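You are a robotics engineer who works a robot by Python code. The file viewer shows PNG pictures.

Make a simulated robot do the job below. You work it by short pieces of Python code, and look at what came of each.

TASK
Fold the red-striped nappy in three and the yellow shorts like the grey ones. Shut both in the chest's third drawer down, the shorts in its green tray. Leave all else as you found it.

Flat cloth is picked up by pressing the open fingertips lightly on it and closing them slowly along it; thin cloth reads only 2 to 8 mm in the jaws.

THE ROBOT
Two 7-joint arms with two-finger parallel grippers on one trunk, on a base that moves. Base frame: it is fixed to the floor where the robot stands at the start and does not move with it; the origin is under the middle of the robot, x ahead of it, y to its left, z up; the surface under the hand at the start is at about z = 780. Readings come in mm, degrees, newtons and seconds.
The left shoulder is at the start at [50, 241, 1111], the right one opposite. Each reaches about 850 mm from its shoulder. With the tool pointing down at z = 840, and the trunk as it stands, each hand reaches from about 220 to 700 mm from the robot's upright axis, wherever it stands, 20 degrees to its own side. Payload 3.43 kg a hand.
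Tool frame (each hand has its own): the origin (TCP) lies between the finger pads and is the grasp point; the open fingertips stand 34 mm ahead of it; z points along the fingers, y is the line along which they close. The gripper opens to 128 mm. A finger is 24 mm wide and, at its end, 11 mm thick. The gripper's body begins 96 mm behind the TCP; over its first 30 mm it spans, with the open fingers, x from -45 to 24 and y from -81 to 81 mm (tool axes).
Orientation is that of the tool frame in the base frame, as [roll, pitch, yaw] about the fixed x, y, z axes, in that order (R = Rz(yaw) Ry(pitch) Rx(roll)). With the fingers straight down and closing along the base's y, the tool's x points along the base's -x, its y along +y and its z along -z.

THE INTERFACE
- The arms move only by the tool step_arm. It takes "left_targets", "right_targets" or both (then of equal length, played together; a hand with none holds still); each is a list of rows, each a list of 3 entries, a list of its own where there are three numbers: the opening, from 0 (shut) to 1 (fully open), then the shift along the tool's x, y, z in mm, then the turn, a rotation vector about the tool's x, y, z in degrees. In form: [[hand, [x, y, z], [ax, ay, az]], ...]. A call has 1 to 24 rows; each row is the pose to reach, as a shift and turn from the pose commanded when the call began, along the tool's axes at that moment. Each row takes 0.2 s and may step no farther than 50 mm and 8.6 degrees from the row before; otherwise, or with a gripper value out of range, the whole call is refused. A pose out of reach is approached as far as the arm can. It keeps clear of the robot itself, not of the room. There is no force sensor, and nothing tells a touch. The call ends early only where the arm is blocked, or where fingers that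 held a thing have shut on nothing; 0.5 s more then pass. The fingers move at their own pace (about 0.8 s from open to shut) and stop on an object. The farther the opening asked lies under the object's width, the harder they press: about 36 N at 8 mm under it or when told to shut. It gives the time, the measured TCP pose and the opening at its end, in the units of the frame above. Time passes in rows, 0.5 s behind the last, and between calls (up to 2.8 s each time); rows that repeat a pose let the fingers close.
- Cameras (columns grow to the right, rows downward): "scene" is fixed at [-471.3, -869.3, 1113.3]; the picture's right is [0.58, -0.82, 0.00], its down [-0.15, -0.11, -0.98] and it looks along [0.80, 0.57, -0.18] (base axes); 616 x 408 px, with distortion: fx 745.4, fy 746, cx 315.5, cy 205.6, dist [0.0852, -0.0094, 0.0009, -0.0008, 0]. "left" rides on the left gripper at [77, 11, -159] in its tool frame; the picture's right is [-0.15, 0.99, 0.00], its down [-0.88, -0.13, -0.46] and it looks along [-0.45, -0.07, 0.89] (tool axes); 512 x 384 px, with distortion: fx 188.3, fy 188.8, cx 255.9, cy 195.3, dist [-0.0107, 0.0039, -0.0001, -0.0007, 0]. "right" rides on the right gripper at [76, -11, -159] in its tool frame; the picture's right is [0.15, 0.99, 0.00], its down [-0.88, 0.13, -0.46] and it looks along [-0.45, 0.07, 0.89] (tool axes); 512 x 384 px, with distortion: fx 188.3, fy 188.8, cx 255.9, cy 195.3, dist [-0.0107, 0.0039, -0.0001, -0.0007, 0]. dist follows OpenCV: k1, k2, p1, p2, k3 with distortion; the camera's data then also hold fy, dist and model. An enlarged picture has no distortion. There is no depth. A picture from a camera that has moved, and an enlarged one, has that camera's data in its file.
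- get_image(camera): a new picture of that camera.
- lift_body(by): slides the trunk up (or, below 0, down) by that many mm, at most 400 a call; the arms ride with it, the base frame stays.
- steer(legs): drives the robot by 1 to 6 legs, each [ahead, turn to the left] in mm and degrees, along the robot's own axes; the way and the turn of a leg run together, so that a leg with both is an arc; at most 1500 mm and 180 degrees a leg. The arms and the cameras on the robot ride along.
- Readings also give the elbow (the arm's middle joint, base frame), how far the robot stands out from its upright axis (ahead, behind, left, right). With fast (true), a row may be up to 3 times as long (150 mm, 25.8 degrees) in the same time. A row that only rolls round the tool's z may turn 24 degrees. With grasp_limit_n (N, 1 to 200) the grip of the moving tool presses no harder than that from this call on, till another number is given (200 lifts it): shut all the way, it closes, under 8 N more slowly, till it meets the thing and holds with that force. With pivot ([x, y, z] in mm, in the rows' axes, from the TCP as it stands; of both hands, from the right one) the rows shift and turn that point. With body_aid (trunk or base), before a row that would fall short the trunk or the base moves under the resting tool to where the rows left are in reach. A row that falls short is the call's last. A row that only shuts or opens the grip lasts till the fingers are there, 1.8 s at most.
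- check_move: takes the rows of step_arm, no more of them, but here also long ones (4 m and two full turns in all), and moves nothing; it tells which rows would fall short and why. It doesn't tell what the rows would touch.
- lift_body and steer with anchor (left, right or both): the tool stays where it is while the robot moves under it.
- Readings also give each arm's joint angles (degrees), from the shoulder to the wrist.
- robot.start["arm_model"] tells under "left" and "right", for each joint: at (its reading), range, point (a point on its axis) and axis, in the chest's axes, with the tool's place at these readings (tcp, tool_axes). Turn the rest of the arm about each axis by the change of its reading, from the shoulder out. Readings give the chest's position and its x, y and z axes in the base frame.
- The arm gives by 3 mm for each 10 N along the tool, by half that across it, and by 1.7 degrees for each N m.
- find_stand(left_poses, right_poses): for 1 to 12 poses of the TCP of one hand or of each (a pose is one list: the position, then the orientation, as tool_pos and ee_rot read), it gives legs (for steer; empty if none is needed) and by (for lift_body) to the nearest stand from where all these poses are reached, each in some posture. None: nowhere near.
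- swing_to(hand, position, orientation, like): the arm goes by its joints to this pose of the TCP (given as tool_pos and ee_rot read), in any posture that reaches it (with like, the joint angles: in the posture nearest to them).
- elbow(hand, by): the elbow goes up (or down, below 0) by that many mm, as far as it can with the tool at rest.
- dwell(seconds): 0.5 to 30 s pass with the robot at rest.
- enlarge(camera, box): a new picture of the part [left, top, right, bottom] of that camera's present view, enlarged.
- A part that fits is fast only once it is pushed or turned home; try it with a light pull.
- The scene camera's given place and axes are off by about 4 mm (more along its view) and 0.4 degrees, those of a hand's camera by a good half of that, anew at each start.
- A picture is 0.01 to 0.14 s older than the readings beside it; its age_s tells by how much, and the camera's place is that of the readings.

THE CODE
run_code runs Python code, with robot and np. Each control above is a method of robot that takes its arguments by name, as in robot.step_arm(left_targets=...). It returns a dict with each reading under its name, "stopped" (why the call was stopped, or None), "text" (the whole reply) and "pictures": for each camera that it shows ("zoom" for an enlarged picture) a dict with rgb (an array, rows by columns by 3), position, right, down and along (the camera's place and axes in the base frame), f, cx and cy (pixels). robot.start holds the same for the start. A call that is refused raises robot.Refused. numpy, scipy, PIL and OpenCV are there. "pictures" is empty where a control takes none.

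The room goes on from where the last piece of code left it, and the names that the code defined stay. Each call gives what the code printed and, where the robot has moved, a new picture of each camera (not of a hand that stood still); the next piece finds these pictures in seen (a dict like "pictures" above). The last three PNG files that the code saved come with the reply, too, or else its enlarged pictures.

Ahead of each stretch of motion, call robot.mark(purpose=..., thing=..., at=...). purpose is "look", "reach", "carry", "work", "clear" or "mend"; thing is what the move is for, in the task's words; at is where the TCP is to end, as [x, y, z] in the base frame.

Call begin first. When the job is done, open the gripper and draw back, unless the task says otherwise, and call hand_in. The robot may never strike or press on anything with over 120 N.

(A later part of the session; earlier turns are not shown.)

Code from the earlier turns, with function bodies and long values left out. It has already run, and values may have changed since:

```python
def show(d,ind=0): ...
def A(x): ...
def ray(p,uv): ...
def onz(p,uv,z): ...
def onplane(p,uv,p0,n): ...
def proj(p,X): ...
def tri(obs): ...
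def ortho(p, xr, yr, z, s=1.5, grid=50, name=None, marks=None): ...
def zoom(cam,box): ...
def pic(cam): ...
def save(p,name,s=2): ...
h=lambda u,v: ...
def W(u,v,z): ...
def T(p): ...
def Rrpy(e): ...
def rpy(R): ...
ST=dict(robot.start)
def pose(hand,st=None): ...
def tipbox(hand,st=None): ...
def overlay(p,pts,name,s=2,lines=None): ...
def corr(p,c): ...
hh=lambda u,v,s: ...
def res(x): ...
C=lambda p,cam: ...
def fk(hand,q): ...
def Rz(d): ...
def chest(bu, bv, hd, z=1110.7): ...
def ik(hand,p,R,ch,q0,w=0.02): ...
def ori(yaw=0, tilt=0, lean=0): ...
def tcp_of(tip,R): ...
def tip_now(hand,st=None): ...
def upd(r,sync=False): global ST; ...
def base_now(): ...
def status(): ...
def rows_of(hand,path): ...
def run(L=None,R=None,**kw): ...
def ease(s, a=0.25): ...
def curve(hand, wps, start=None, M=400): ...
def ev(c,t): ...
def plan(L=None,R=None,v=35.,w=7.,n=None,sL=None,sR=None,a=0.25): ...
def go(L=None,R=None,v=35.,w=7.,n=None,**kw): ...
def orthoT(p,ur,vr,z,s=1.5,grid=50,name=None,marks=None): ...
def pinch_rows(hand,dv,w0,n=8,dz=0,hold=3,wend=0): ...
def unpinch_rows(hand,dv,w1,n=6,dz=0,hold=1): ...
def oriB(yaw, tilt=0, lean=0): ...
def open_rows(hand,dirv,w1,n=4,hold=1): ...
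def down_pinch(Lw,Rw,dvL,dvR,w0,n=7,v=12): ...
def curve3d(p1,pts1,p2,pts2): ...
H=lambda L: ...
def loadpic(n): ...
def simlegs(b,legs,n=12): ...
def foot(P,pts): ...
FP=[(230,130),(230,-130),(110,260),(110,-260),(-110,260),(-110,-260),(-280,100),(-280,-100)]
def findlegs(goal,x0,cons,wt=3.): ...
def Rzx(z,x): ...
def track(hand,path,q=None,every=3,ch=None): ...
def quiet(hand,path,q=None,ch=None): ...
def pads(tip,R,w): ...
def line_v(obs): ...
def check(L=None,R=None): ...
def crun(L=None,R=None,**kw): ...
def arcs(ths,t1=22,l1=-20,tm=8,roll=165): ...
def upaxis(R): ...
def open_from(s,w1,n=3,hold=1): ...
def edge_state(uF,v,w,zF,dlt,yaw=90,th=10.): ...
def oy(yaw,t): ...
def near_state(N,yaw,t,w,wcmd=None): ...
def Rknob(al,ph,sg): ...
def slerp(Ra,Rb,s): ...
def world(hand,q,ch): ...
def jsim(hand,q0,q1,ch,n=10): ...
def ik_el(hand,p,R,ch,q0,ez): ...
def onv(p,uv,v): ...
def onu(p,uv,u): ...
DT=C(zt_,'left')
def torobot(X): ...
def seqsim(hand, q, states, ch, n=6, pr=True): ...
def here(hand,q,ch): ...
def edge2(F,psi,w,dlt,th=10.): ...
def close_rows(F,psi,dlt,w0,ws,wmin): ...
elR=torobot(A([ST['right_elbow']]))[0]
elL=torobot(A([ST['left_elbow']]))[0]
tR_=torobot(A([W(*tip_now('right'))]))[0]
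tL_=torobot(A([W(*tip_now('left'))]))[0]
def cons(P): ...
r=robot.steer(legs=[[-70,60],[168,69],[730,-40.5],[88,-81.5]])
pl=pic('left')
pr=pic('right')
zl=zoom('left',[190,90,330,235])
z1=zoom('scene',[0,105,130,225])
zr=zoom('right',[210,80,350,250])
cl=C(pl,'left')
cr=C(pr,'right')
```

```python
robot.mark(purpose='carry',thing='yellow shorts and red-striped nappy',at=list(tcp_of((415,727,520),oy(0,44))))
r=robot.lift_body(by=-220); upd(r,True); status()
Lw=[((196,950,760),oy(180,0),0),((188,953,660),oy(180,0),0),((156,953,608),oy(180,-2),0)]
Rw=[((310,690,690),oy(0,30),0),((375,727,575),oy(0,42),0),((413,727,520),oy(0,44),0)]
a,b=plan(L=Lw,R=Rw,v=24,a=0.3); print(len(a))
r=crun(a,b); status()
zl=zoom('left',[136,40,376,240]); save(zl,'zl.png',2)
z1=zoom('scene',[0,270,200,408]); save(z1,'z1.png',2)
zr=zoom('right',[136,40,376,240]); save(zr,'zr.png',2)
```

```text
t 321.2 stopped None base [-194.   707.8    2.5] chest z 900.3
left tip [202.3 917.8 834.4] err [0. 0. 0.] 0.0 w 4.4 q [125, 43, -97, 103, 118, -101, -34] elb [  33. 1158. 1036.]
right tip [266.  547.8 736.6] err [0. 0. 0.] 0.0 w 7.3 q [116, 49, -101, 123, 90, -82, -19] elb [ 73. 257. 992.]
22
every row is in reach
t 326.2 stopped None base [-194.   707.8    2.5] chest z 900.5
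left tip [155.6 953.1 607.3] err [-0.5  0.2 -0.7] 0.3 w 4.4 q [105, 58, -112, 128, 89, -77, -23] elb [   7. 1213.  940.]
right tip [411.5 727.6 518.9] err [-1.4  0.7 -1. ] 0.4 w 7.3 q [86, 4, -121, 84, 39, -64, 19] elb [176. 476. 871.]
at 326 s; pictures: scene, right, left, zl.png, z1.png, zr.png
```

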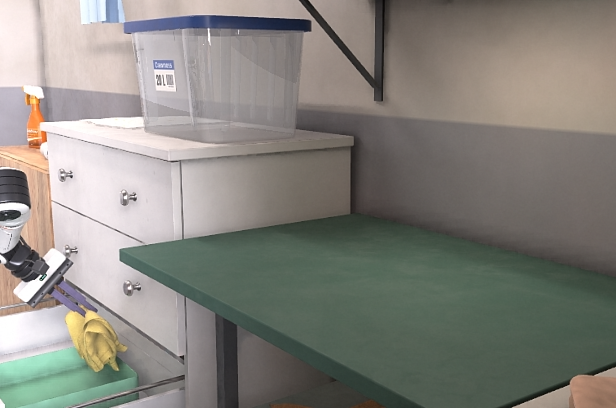

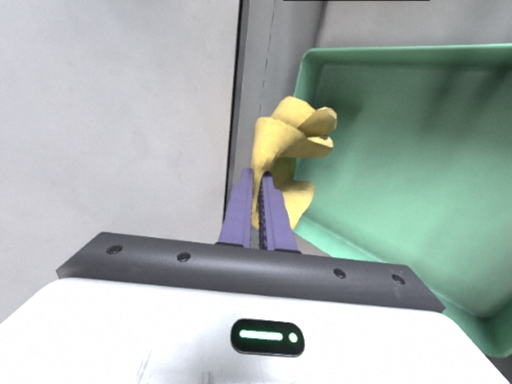

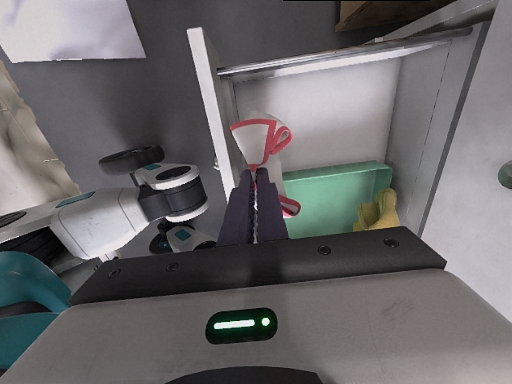

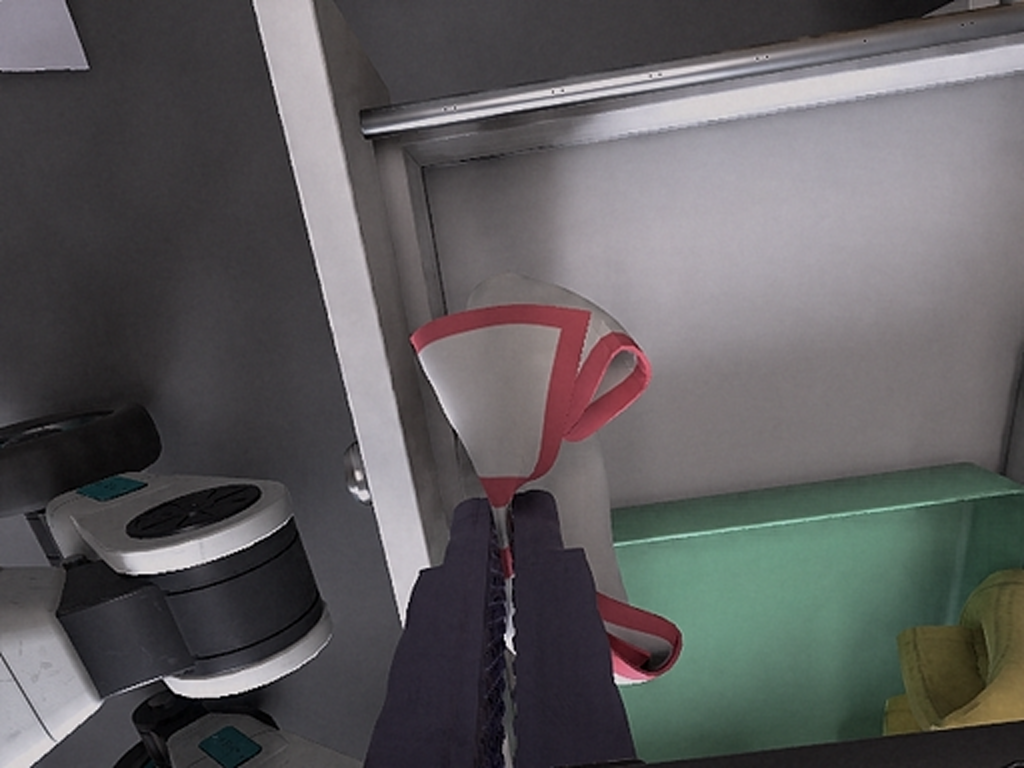

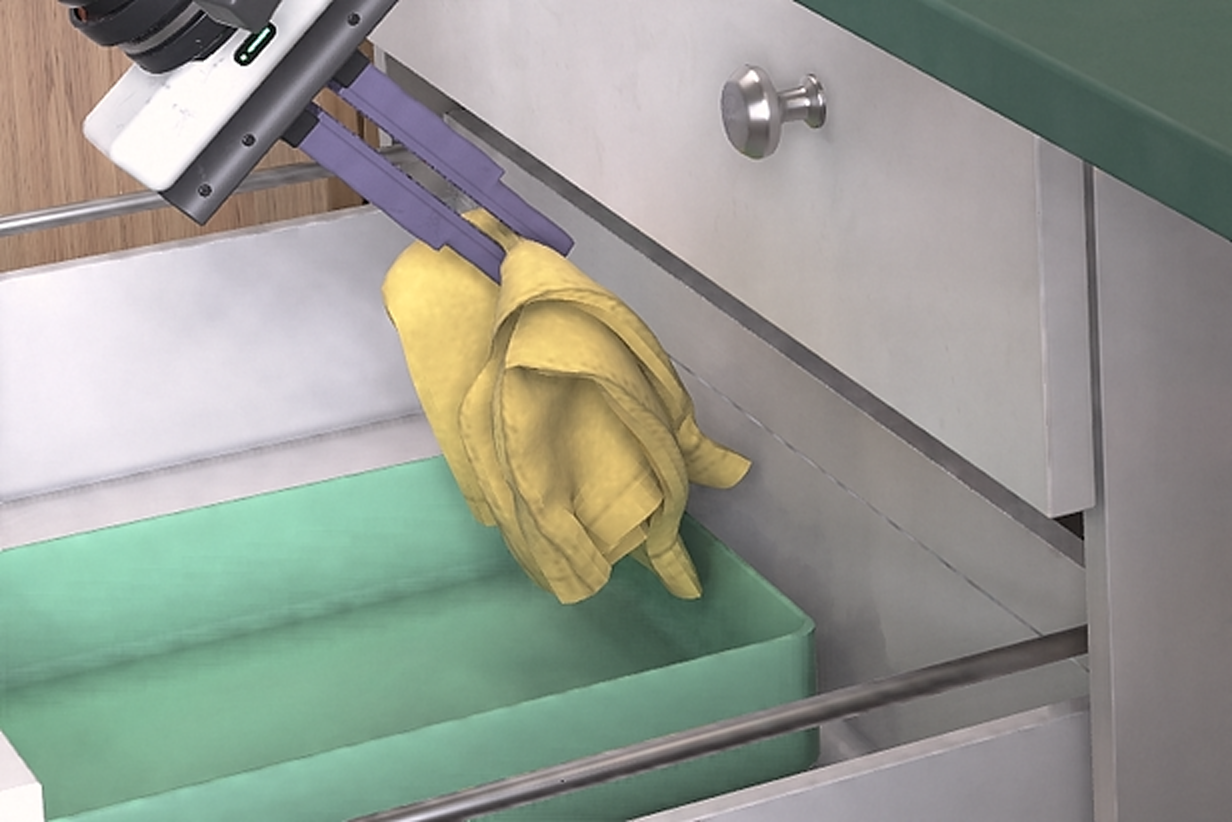

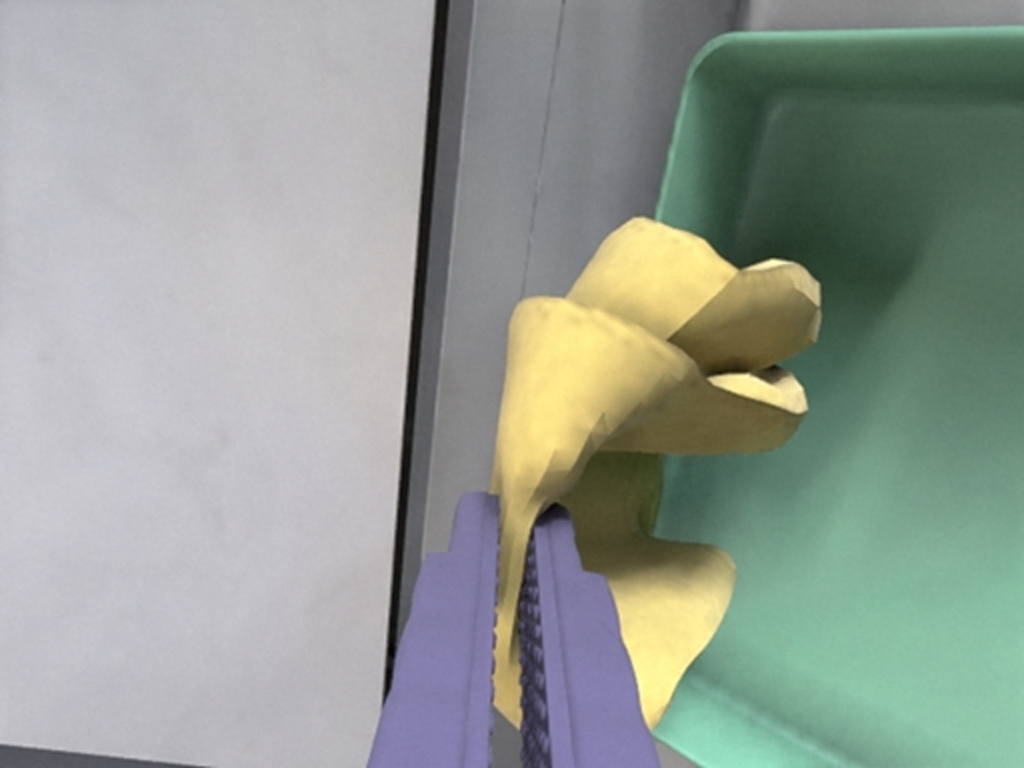

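```python
czl=C(zl,'left'); czr=C(zr,'right'); c1=C(z1,'scene')
zl2=zoom('left',[340,20,480,200]); c2=C(zl2,'left'); save(zl2,'zl2.png',2)
X,e=tri([(czr,h(722,38)),(c1,h(812,625))]); print('rim rear right',T(X).round(1),e)
X,e=tri([(czr,h(722,38)),(DT,h(570,716))]); print('rim rear right',T(X).round(1),e)
X,e=tri([(czl,h(968,464)),(DT,h(778,482))]); print('rim rear left',T(X).round(1),e)
for z in(340,345,350): print(z,'tray floor rr',T(onz(czr,H([(772,100),(1000,100)]),z)).round().tolist(),'floor fl',T(onz(czl,H([(425,167),(800,110),(443,315)]),z)).round().tolist())
X,e=tri([(C(seen['left'],'left'),(400,58)),(DT,h(865,348))]); print('floor rear left',T(X).round(1),e)
```

```text
rim rear right [455.6 583.1 405.4] [5.9 5.9]
rim rear right [452.7 583.1 402.7] [2. 2.]
rim rear left [461.1 855.4 375.8] [19.5 19.5]
340 tray floor rr [[460.0, 589.0, 340.0], [376.0, 588.0, 340.0]] floor fl [[134.0, 1066.0, 340.0], [340.0, 1064.0, 340.0], [130.0, 990.0, 340.0]]
345 tray floor rr [[457.0, 590.0, 345.0], [375.0, 589.0, 345.0]] floor fl [[135.0, 1066.0, 345.0], [338.0, 1064.0, 345.0], [130.0, 990.0, 345.0]]
350 tray floor rr [[455.0, 591.0, 350.0], [373.0, 590.0, 350.0]] floor fl [[135.0, 1065.0, 350.0], [336.0, 1063.0, 350.0], [131.0, 991.0, 350.0]]
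floor rear left [ 486.5 1063.   339.6] [2.6 2.6]
at 326 s; pictures: zl2.png
```

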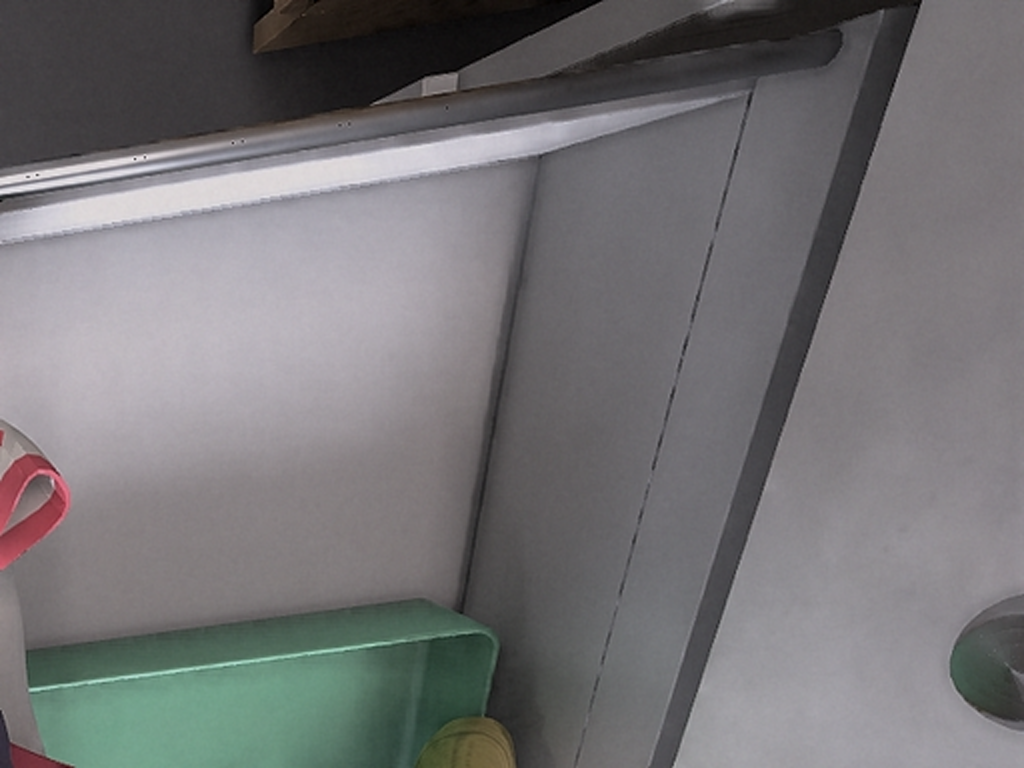

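```python
robot.mark(purpose='carry',thing='yellow shorts and red-striped nappy',at=list(tcp_of((265,727,360),oy(0,10))))
Lw=[((160,955,594),oy(180,-3),0),((190,955,583),oy(180,-6),0),((243,955,549),oy(180,-12),0),((300,955,490),oy(180,-18),0)]
Rw=[((408,727,485),oy(0,42),0),((378,727,455),oy(0,36),0),((328,727,414),oy(0,27),0)]
a,b=plan(L=Lw,R=Rw,v=14,a=0.2); print(len(a))
r=crun(a,b); status()
zl=zoom('left',[76,60,356,250]); save(zl,'zl.png',2)
z1=zoom('scene',[0,300,160,408]); save(z1,'z1.png',2)
zr=zoom('right',[116,40,396,250]); save(zr,'zr.png',2)
```

```text
18
every row is in reach
t 330.3 stopped None base [-194.   707.8    2.5] chest z 900.1
left tip [299.2 954.8 489.3] err [-0.7 -0.3 -0.6] 0.2 w 4.4 q [88, 46, -116, 105, 62, -56, -21] elb [  62. 1173.  883.]
right tip [327.  726.9 413.2] err [-1.  -0.3 -0.8] 0.3 w 7.3 q [78, 4, -122, 81, 49, -58, 14] elb [168. 481. 825.]
at 331 s; pictures: scene, right, left, zl.png, z1.png, zr.png
```

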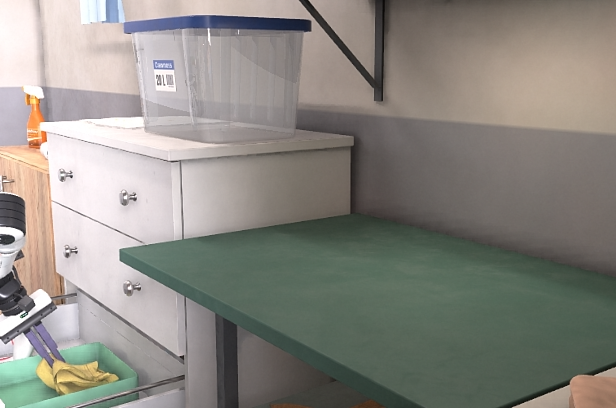

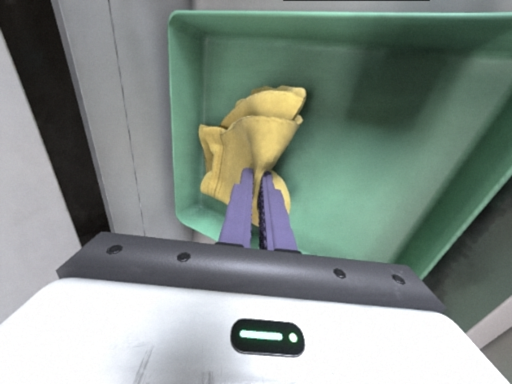

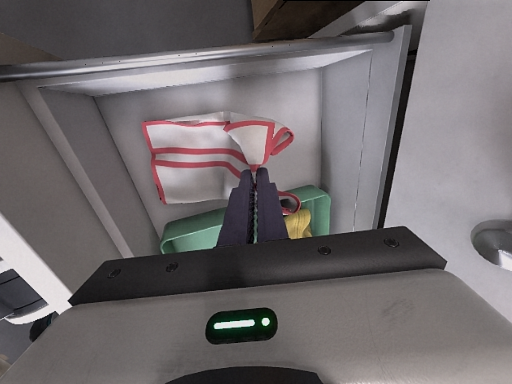

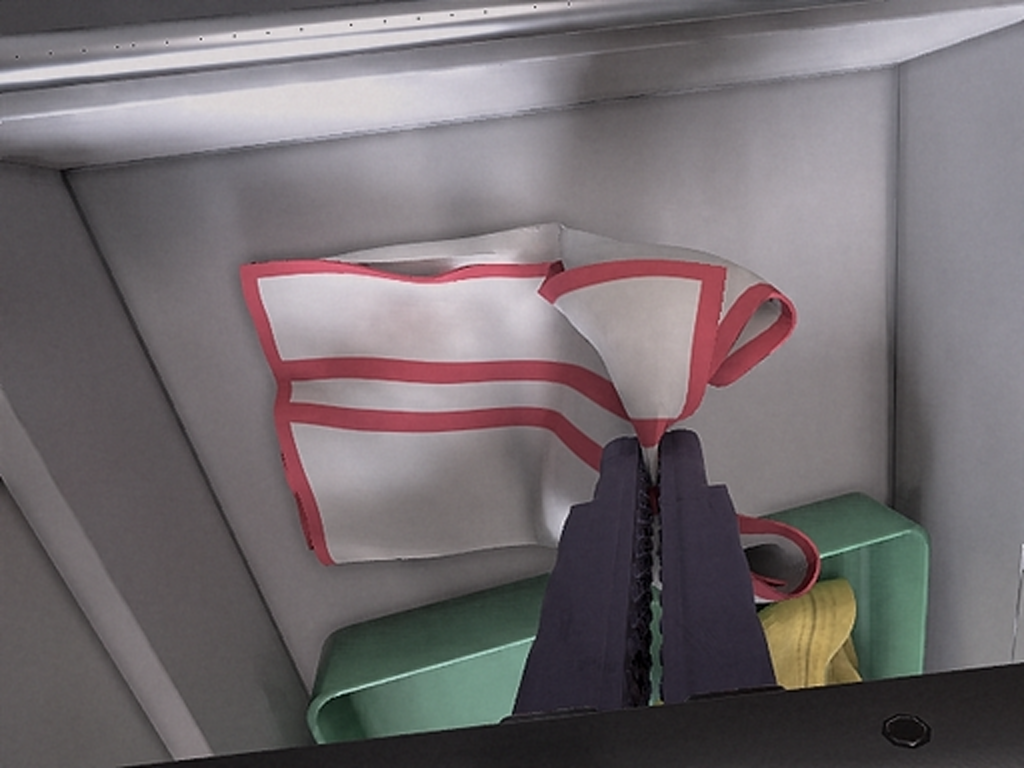

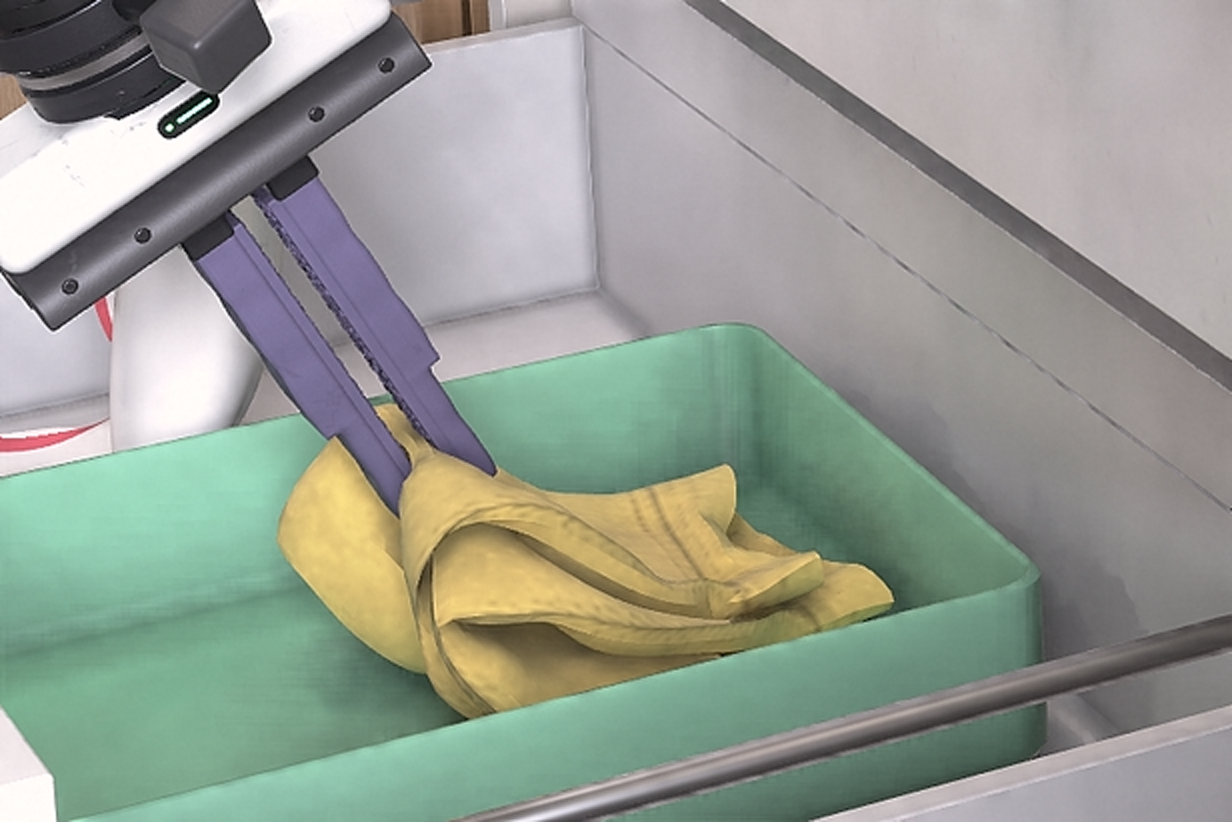

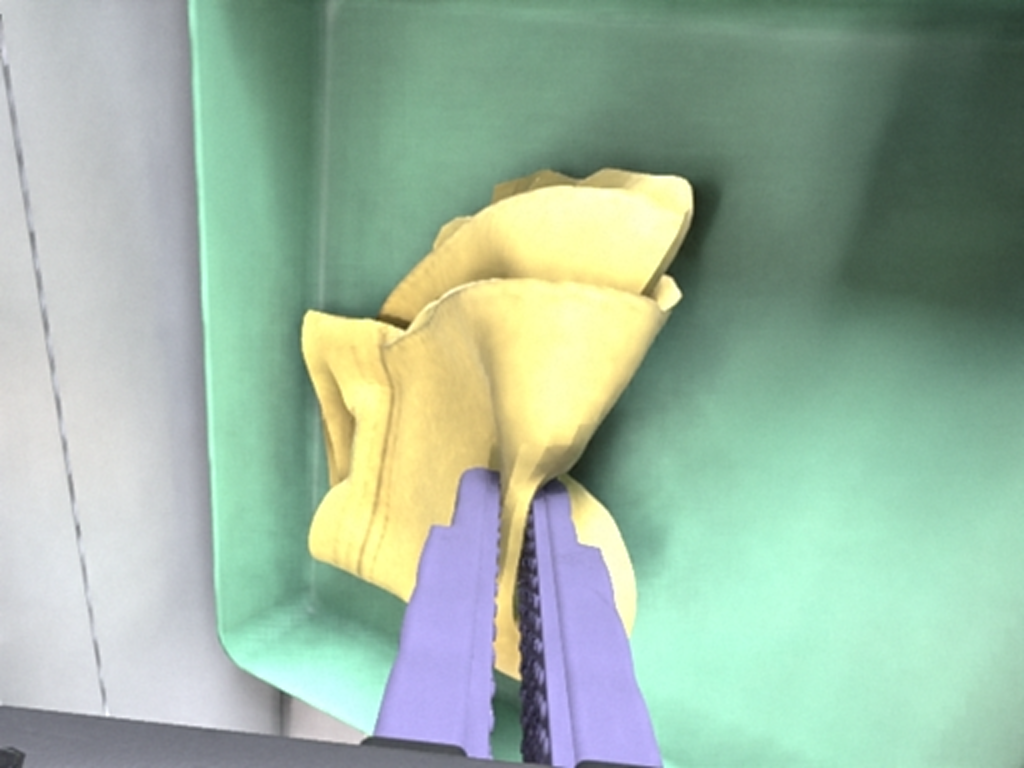

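```python
orthoT(C(seen['left'],'left'),(110,500),(820,1090),348,s=2.2,grid=50,name='o1.png')
orthoT(C(seen['right'],'right'),(130,480),(570,870),355,s=2.2,grid=50,name='o2.png')
```

```text
at 331 s; pictures: o1.png, o2.png
```

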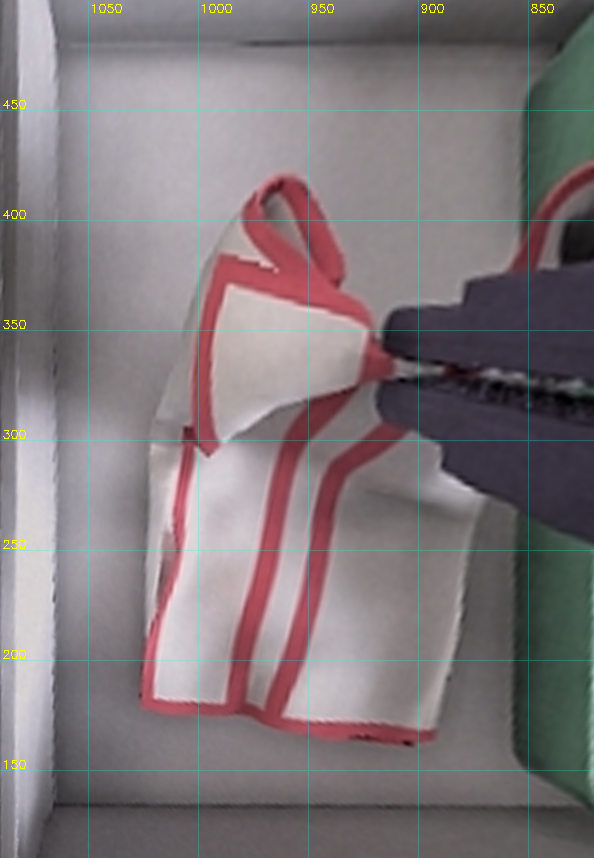

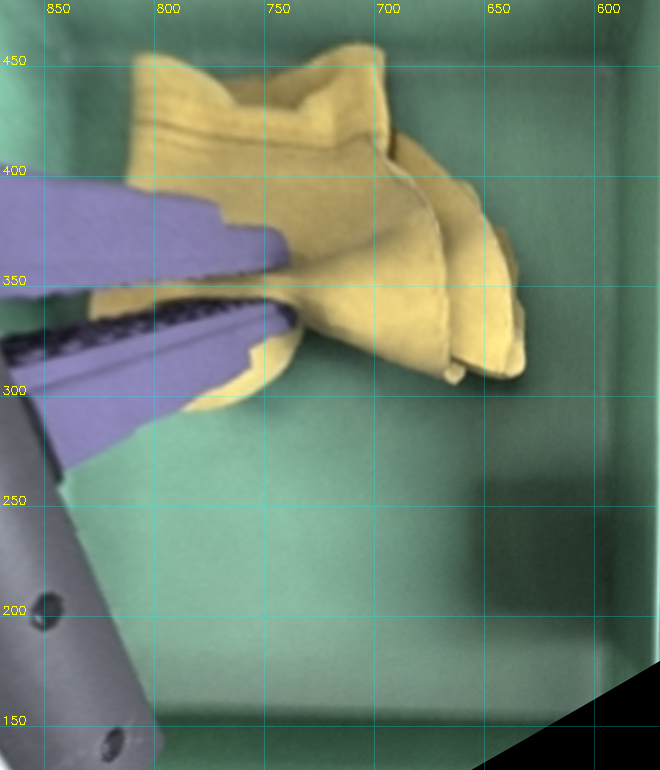

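```python
Lw=[((360,953,424),oy(179,-22),0),((399,952,378),oy(178,-22),0),((412,951,356),oy(178,-22),0)]
Rw=[((290,727,385),oy(0,18),0),((268,727,368),oy(0,12),0),((263,727,360),oy(0,11),0)]
a,b=plan(L=Lw,R=Rw,v=14,a=0.3); print(len(a))
r=crun(a,b); status()
pl=pic('left'); save(pl,'l.png',2)
z1=zoom('scene',[0,310,147,408]); save(z1,'z1.png',2)
zr=zoom('right',[96,20,396,245]); save(zr,'zr.png',2)
```

```text
18
every row is in reach
t 334.5 stopped None base [-194.   707.8    2.5] chest z 900.7
left tip [410.7 951.  355.6] err [-1.4  0.2 -0.4] 0.4 w 4.4 q [69, 25, -115, 59, 69, -35, -40] elb [ 106. 1078.  791.]
right tip [263.1 727.4 360.7] err [-0.1  0.3  0.7] 0.4 w 7.5 q [72, 3, -119, 74, 65, -56, -1] elb [157. 483. 794.]
at 336 s; pictures: scene, right, left, l.png, z1.png, zr.png
```

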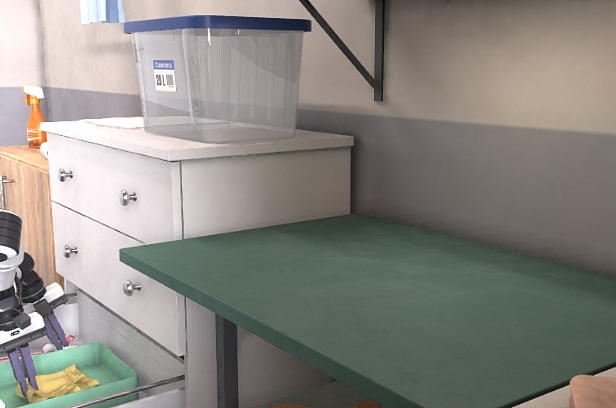

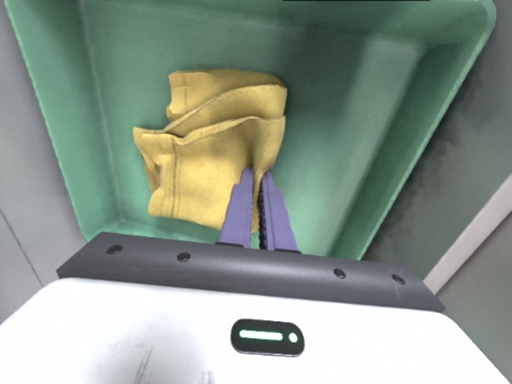

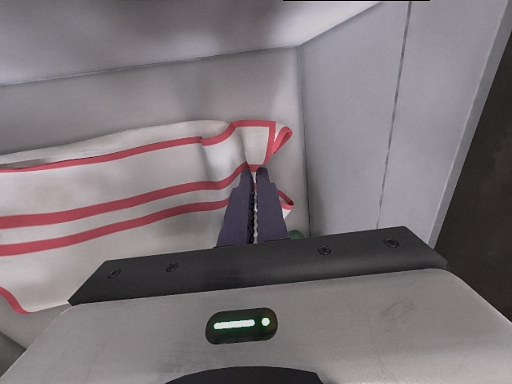

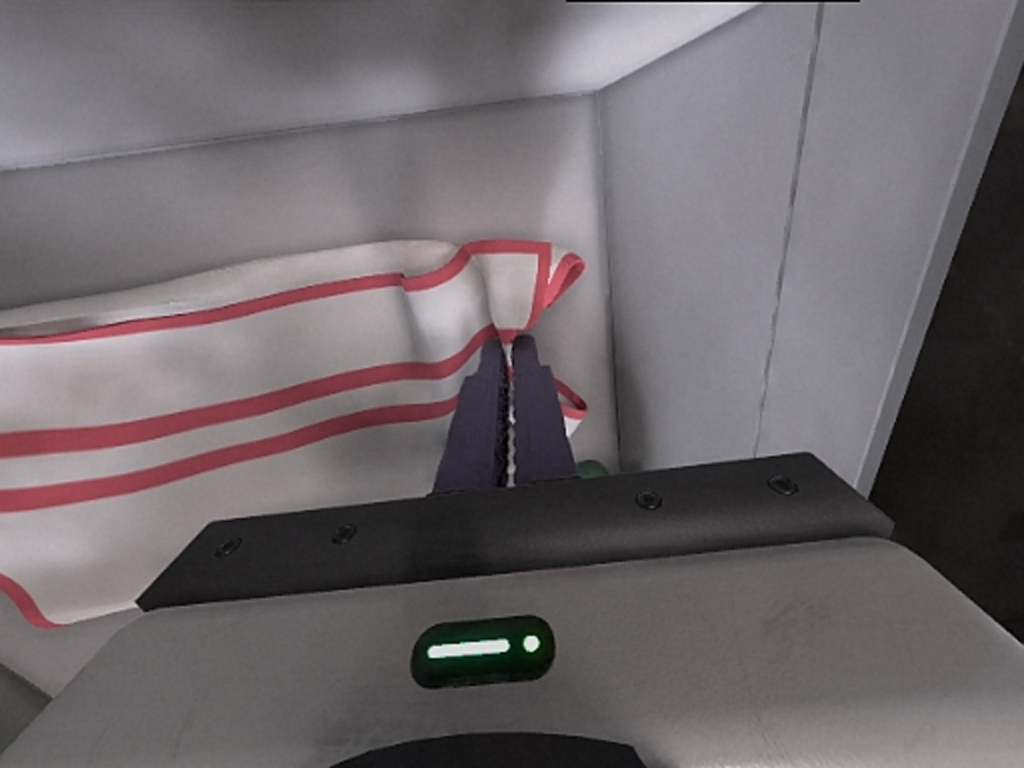

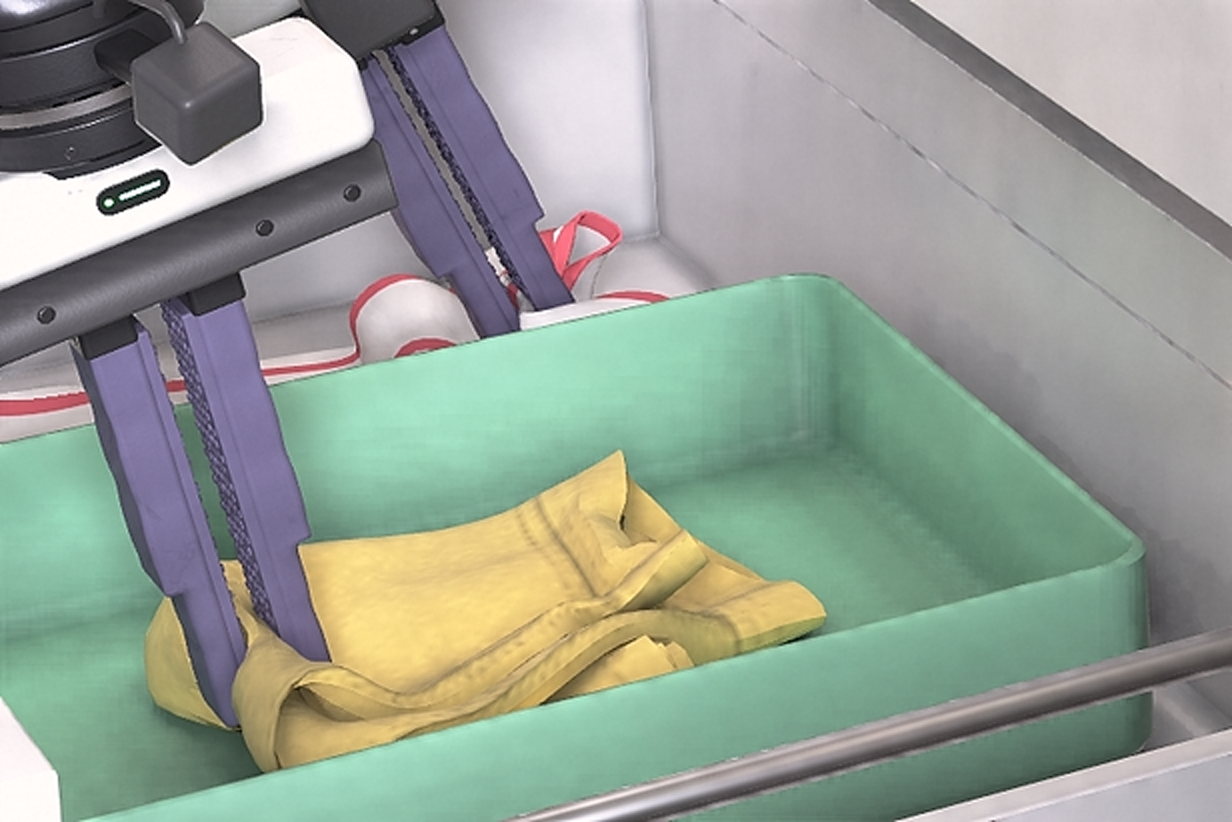

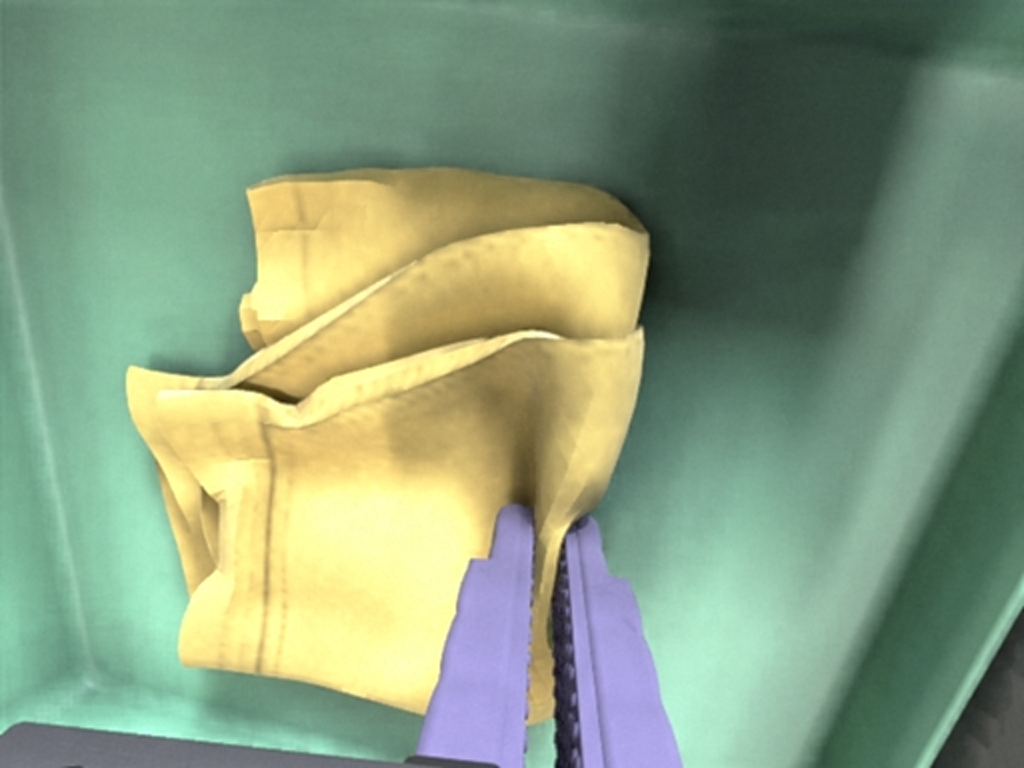

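```python
def inner_state(F,psi,t,w,wc):
    R=oy(psi,t); e=A([np.cos(np.radians(psi)),np.sin(np.radians(psi)),0]); c=T(R[:,1]); c=c*np.sign(c@e)
    return (tcp_of(A(F)-c*w/2,R),R,wc/128)
FLn=A([409.5,951,355.0]); FRs=A([266.7,727,361.0])
a=[inner_state(FLn+[0,0,dz],178,t,w,wc) for dz,t,w,wc in[(0,-23,5,18),(0,-25,18,32),(0,-27,32,44),(0,-28,44,50),(0,-28,50,50),(0,-28,50,50)]]
b=[inner_state(FRs+[0,0,dz],0,t,w,wc) for dz,t,w,wc in[(0,10,8,22),(1,7,22,38),(1,4,38,52),(1,2,52,60),(1,2,60,60),(1,2,60,60)]]
robot.mark(purpose='clear',thing='yellow shorts and red-striped nappy',at=list(b[-1][0]))
r=crun(a,b); status()
zl=zoom('left',[116,70,356,250]); save(zl,'zl.png',2)
z1=zoom('scene',[0,310,147,408]); save(z1,'z1.png',2)
zr=zoom('right',[76,30,376,255]); save(zr,'zr.png',2)
```

```text
every row is in reach
t 338.0 stopped None base [-194.   707.8    2.5] chest z 900.7
left tip [430.4 950.3 366.4] err [-1.1  0.  -0.4] 0.2 w 49.9 q [70, 25, -117, 61, 59, -31, -30] elb [ 108. 1079.  795.]
right tip [235.6 727.3 360.6] err [-1.1  0.4 -0.3] 0.2 w 60.3 q [71, 3, -117, 71, 77, -58, -10] elb [157. 484. 792.]
at 338 s; pictures: scene, right, left, zl.png, z1.png, zr.png
```

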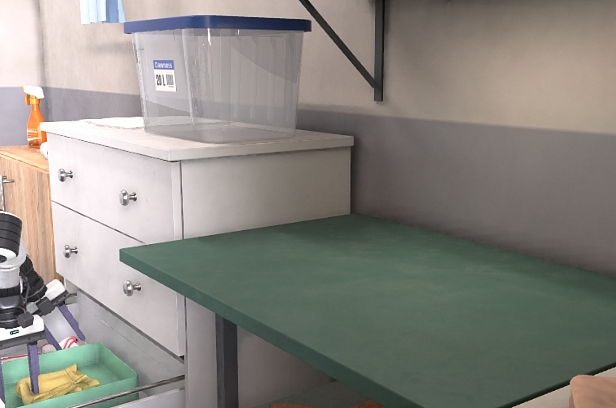

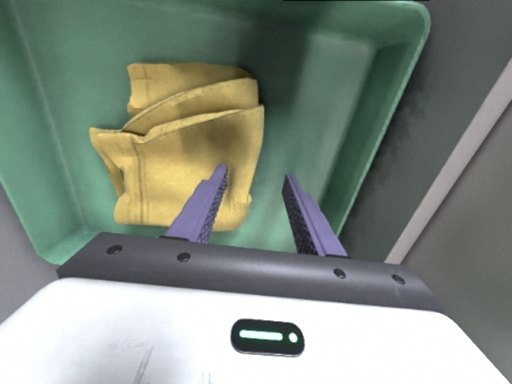

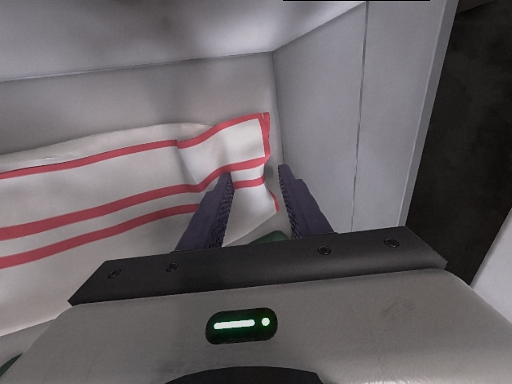

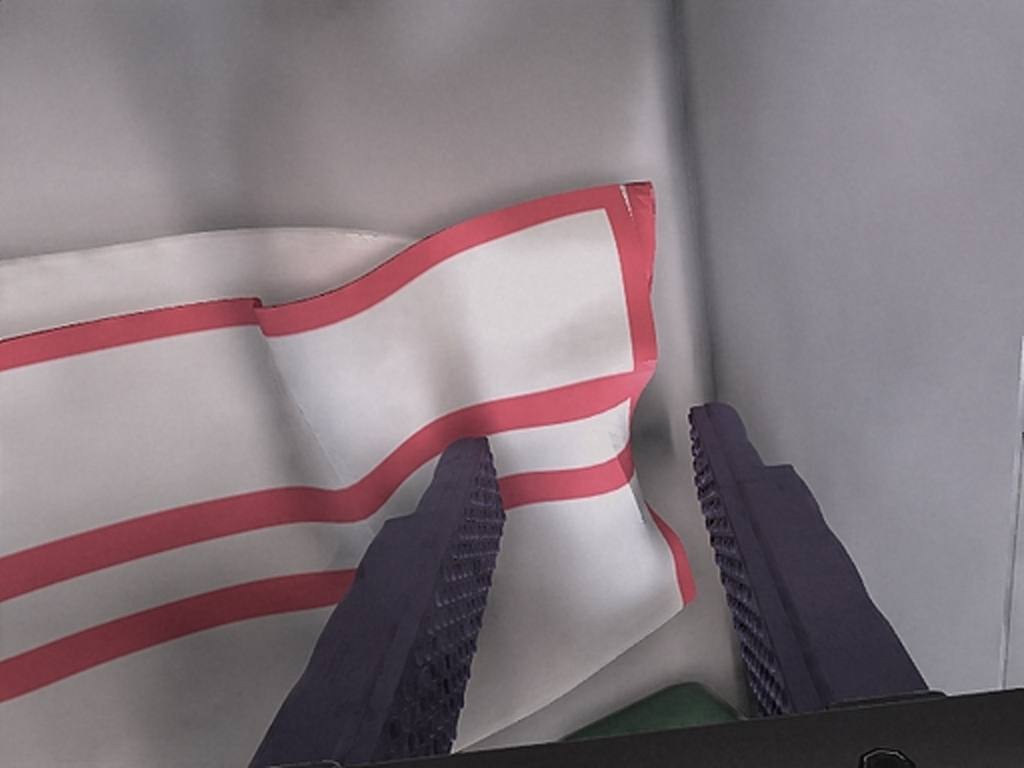

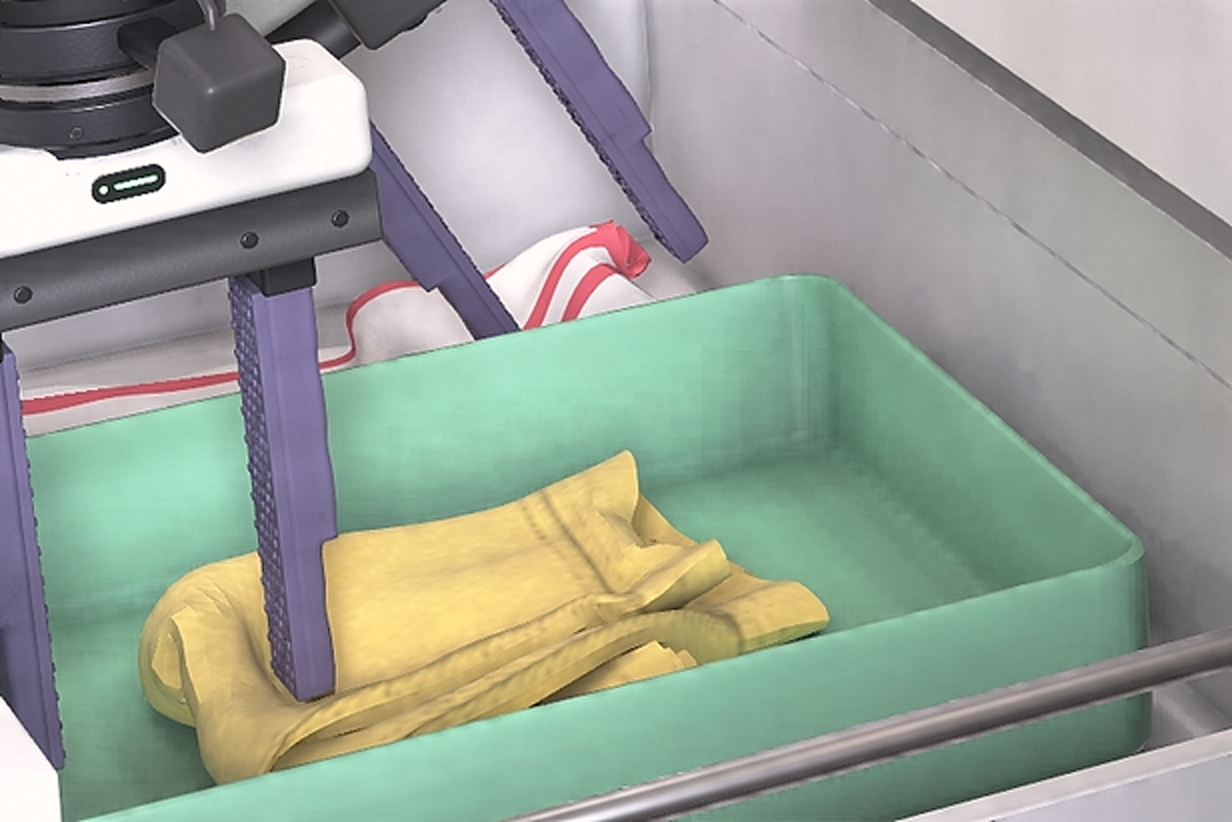

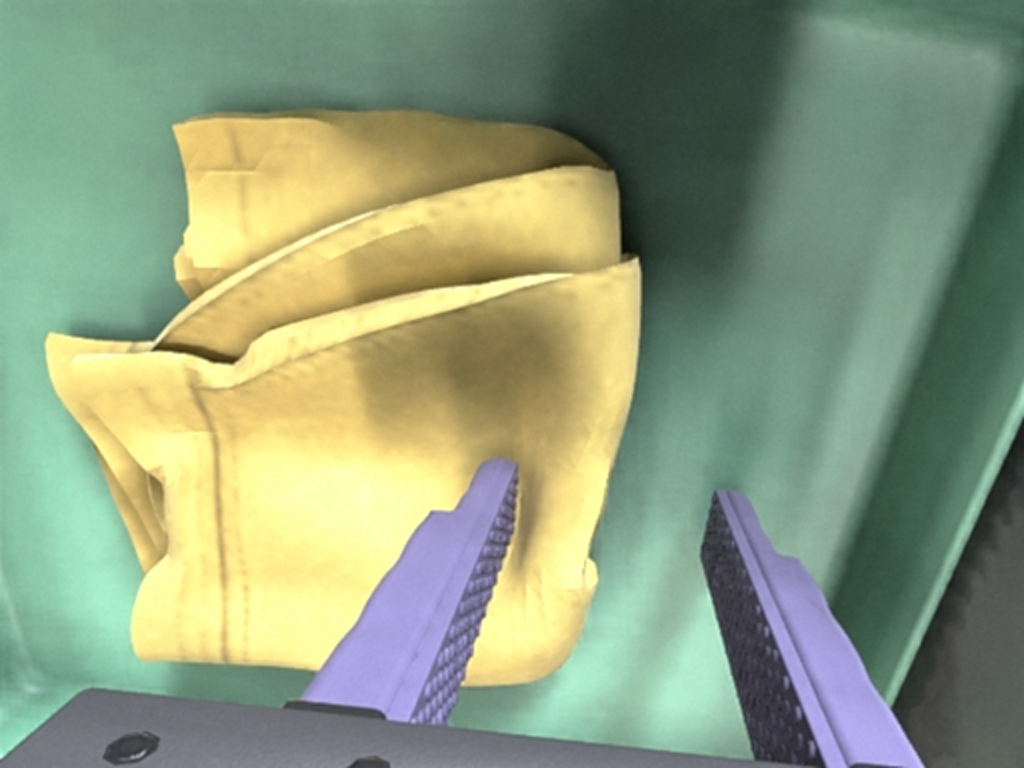

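```python
Lw=[((418,950,400),oy(178,-26),56),((345,955,500),oy(180,-12),70)]
Rw=[((238,727,400),oy(0,2),62),((275,712,505),oy(0,0),70)]
a,b=plan(L=Lw,R=Rw,v=24,a=0.3); print(len(a))
robot.mark(purpose='clear',thing='yellow shorts and red-striped nappy',at=list(b[-1][0]))
r=crun(a,b); status()
pl=pic('left'); pr=pic('right')
orthoT(C(pl,'left'),(110,500),(820,1090),350,s=2.2,grid=50,name='o1.png')
orthoT(C(pr,'right'),(130,480),(570,870),365,s=2.2,grid=50,name='o2.png')
z1=zoom('scene',[0,310,147,408]); save(z1,'z1.png',2)
```

```text
10
every row is in reach
t 340.4 stopped None base [-194.   707.8    2.5] chest z 901.3
left tip [344.3 955.1 499.5] err [-0.8  0.2 -0.6] 0.2 w 68.1 q [89, 39, -114, 89, 80, -57, -38] elb [  89. 1143.  890.]
right tip [273.9 712.5 504.6] err [-1.1  0.5 -0.4] 0.1 w 69.4 q [86, 10, -108, 80, 89, -71, -16] elb [175. 447. 872.]
at 340 s; pictures: scene, right, left, o1.png, o2.png, z1.png
```

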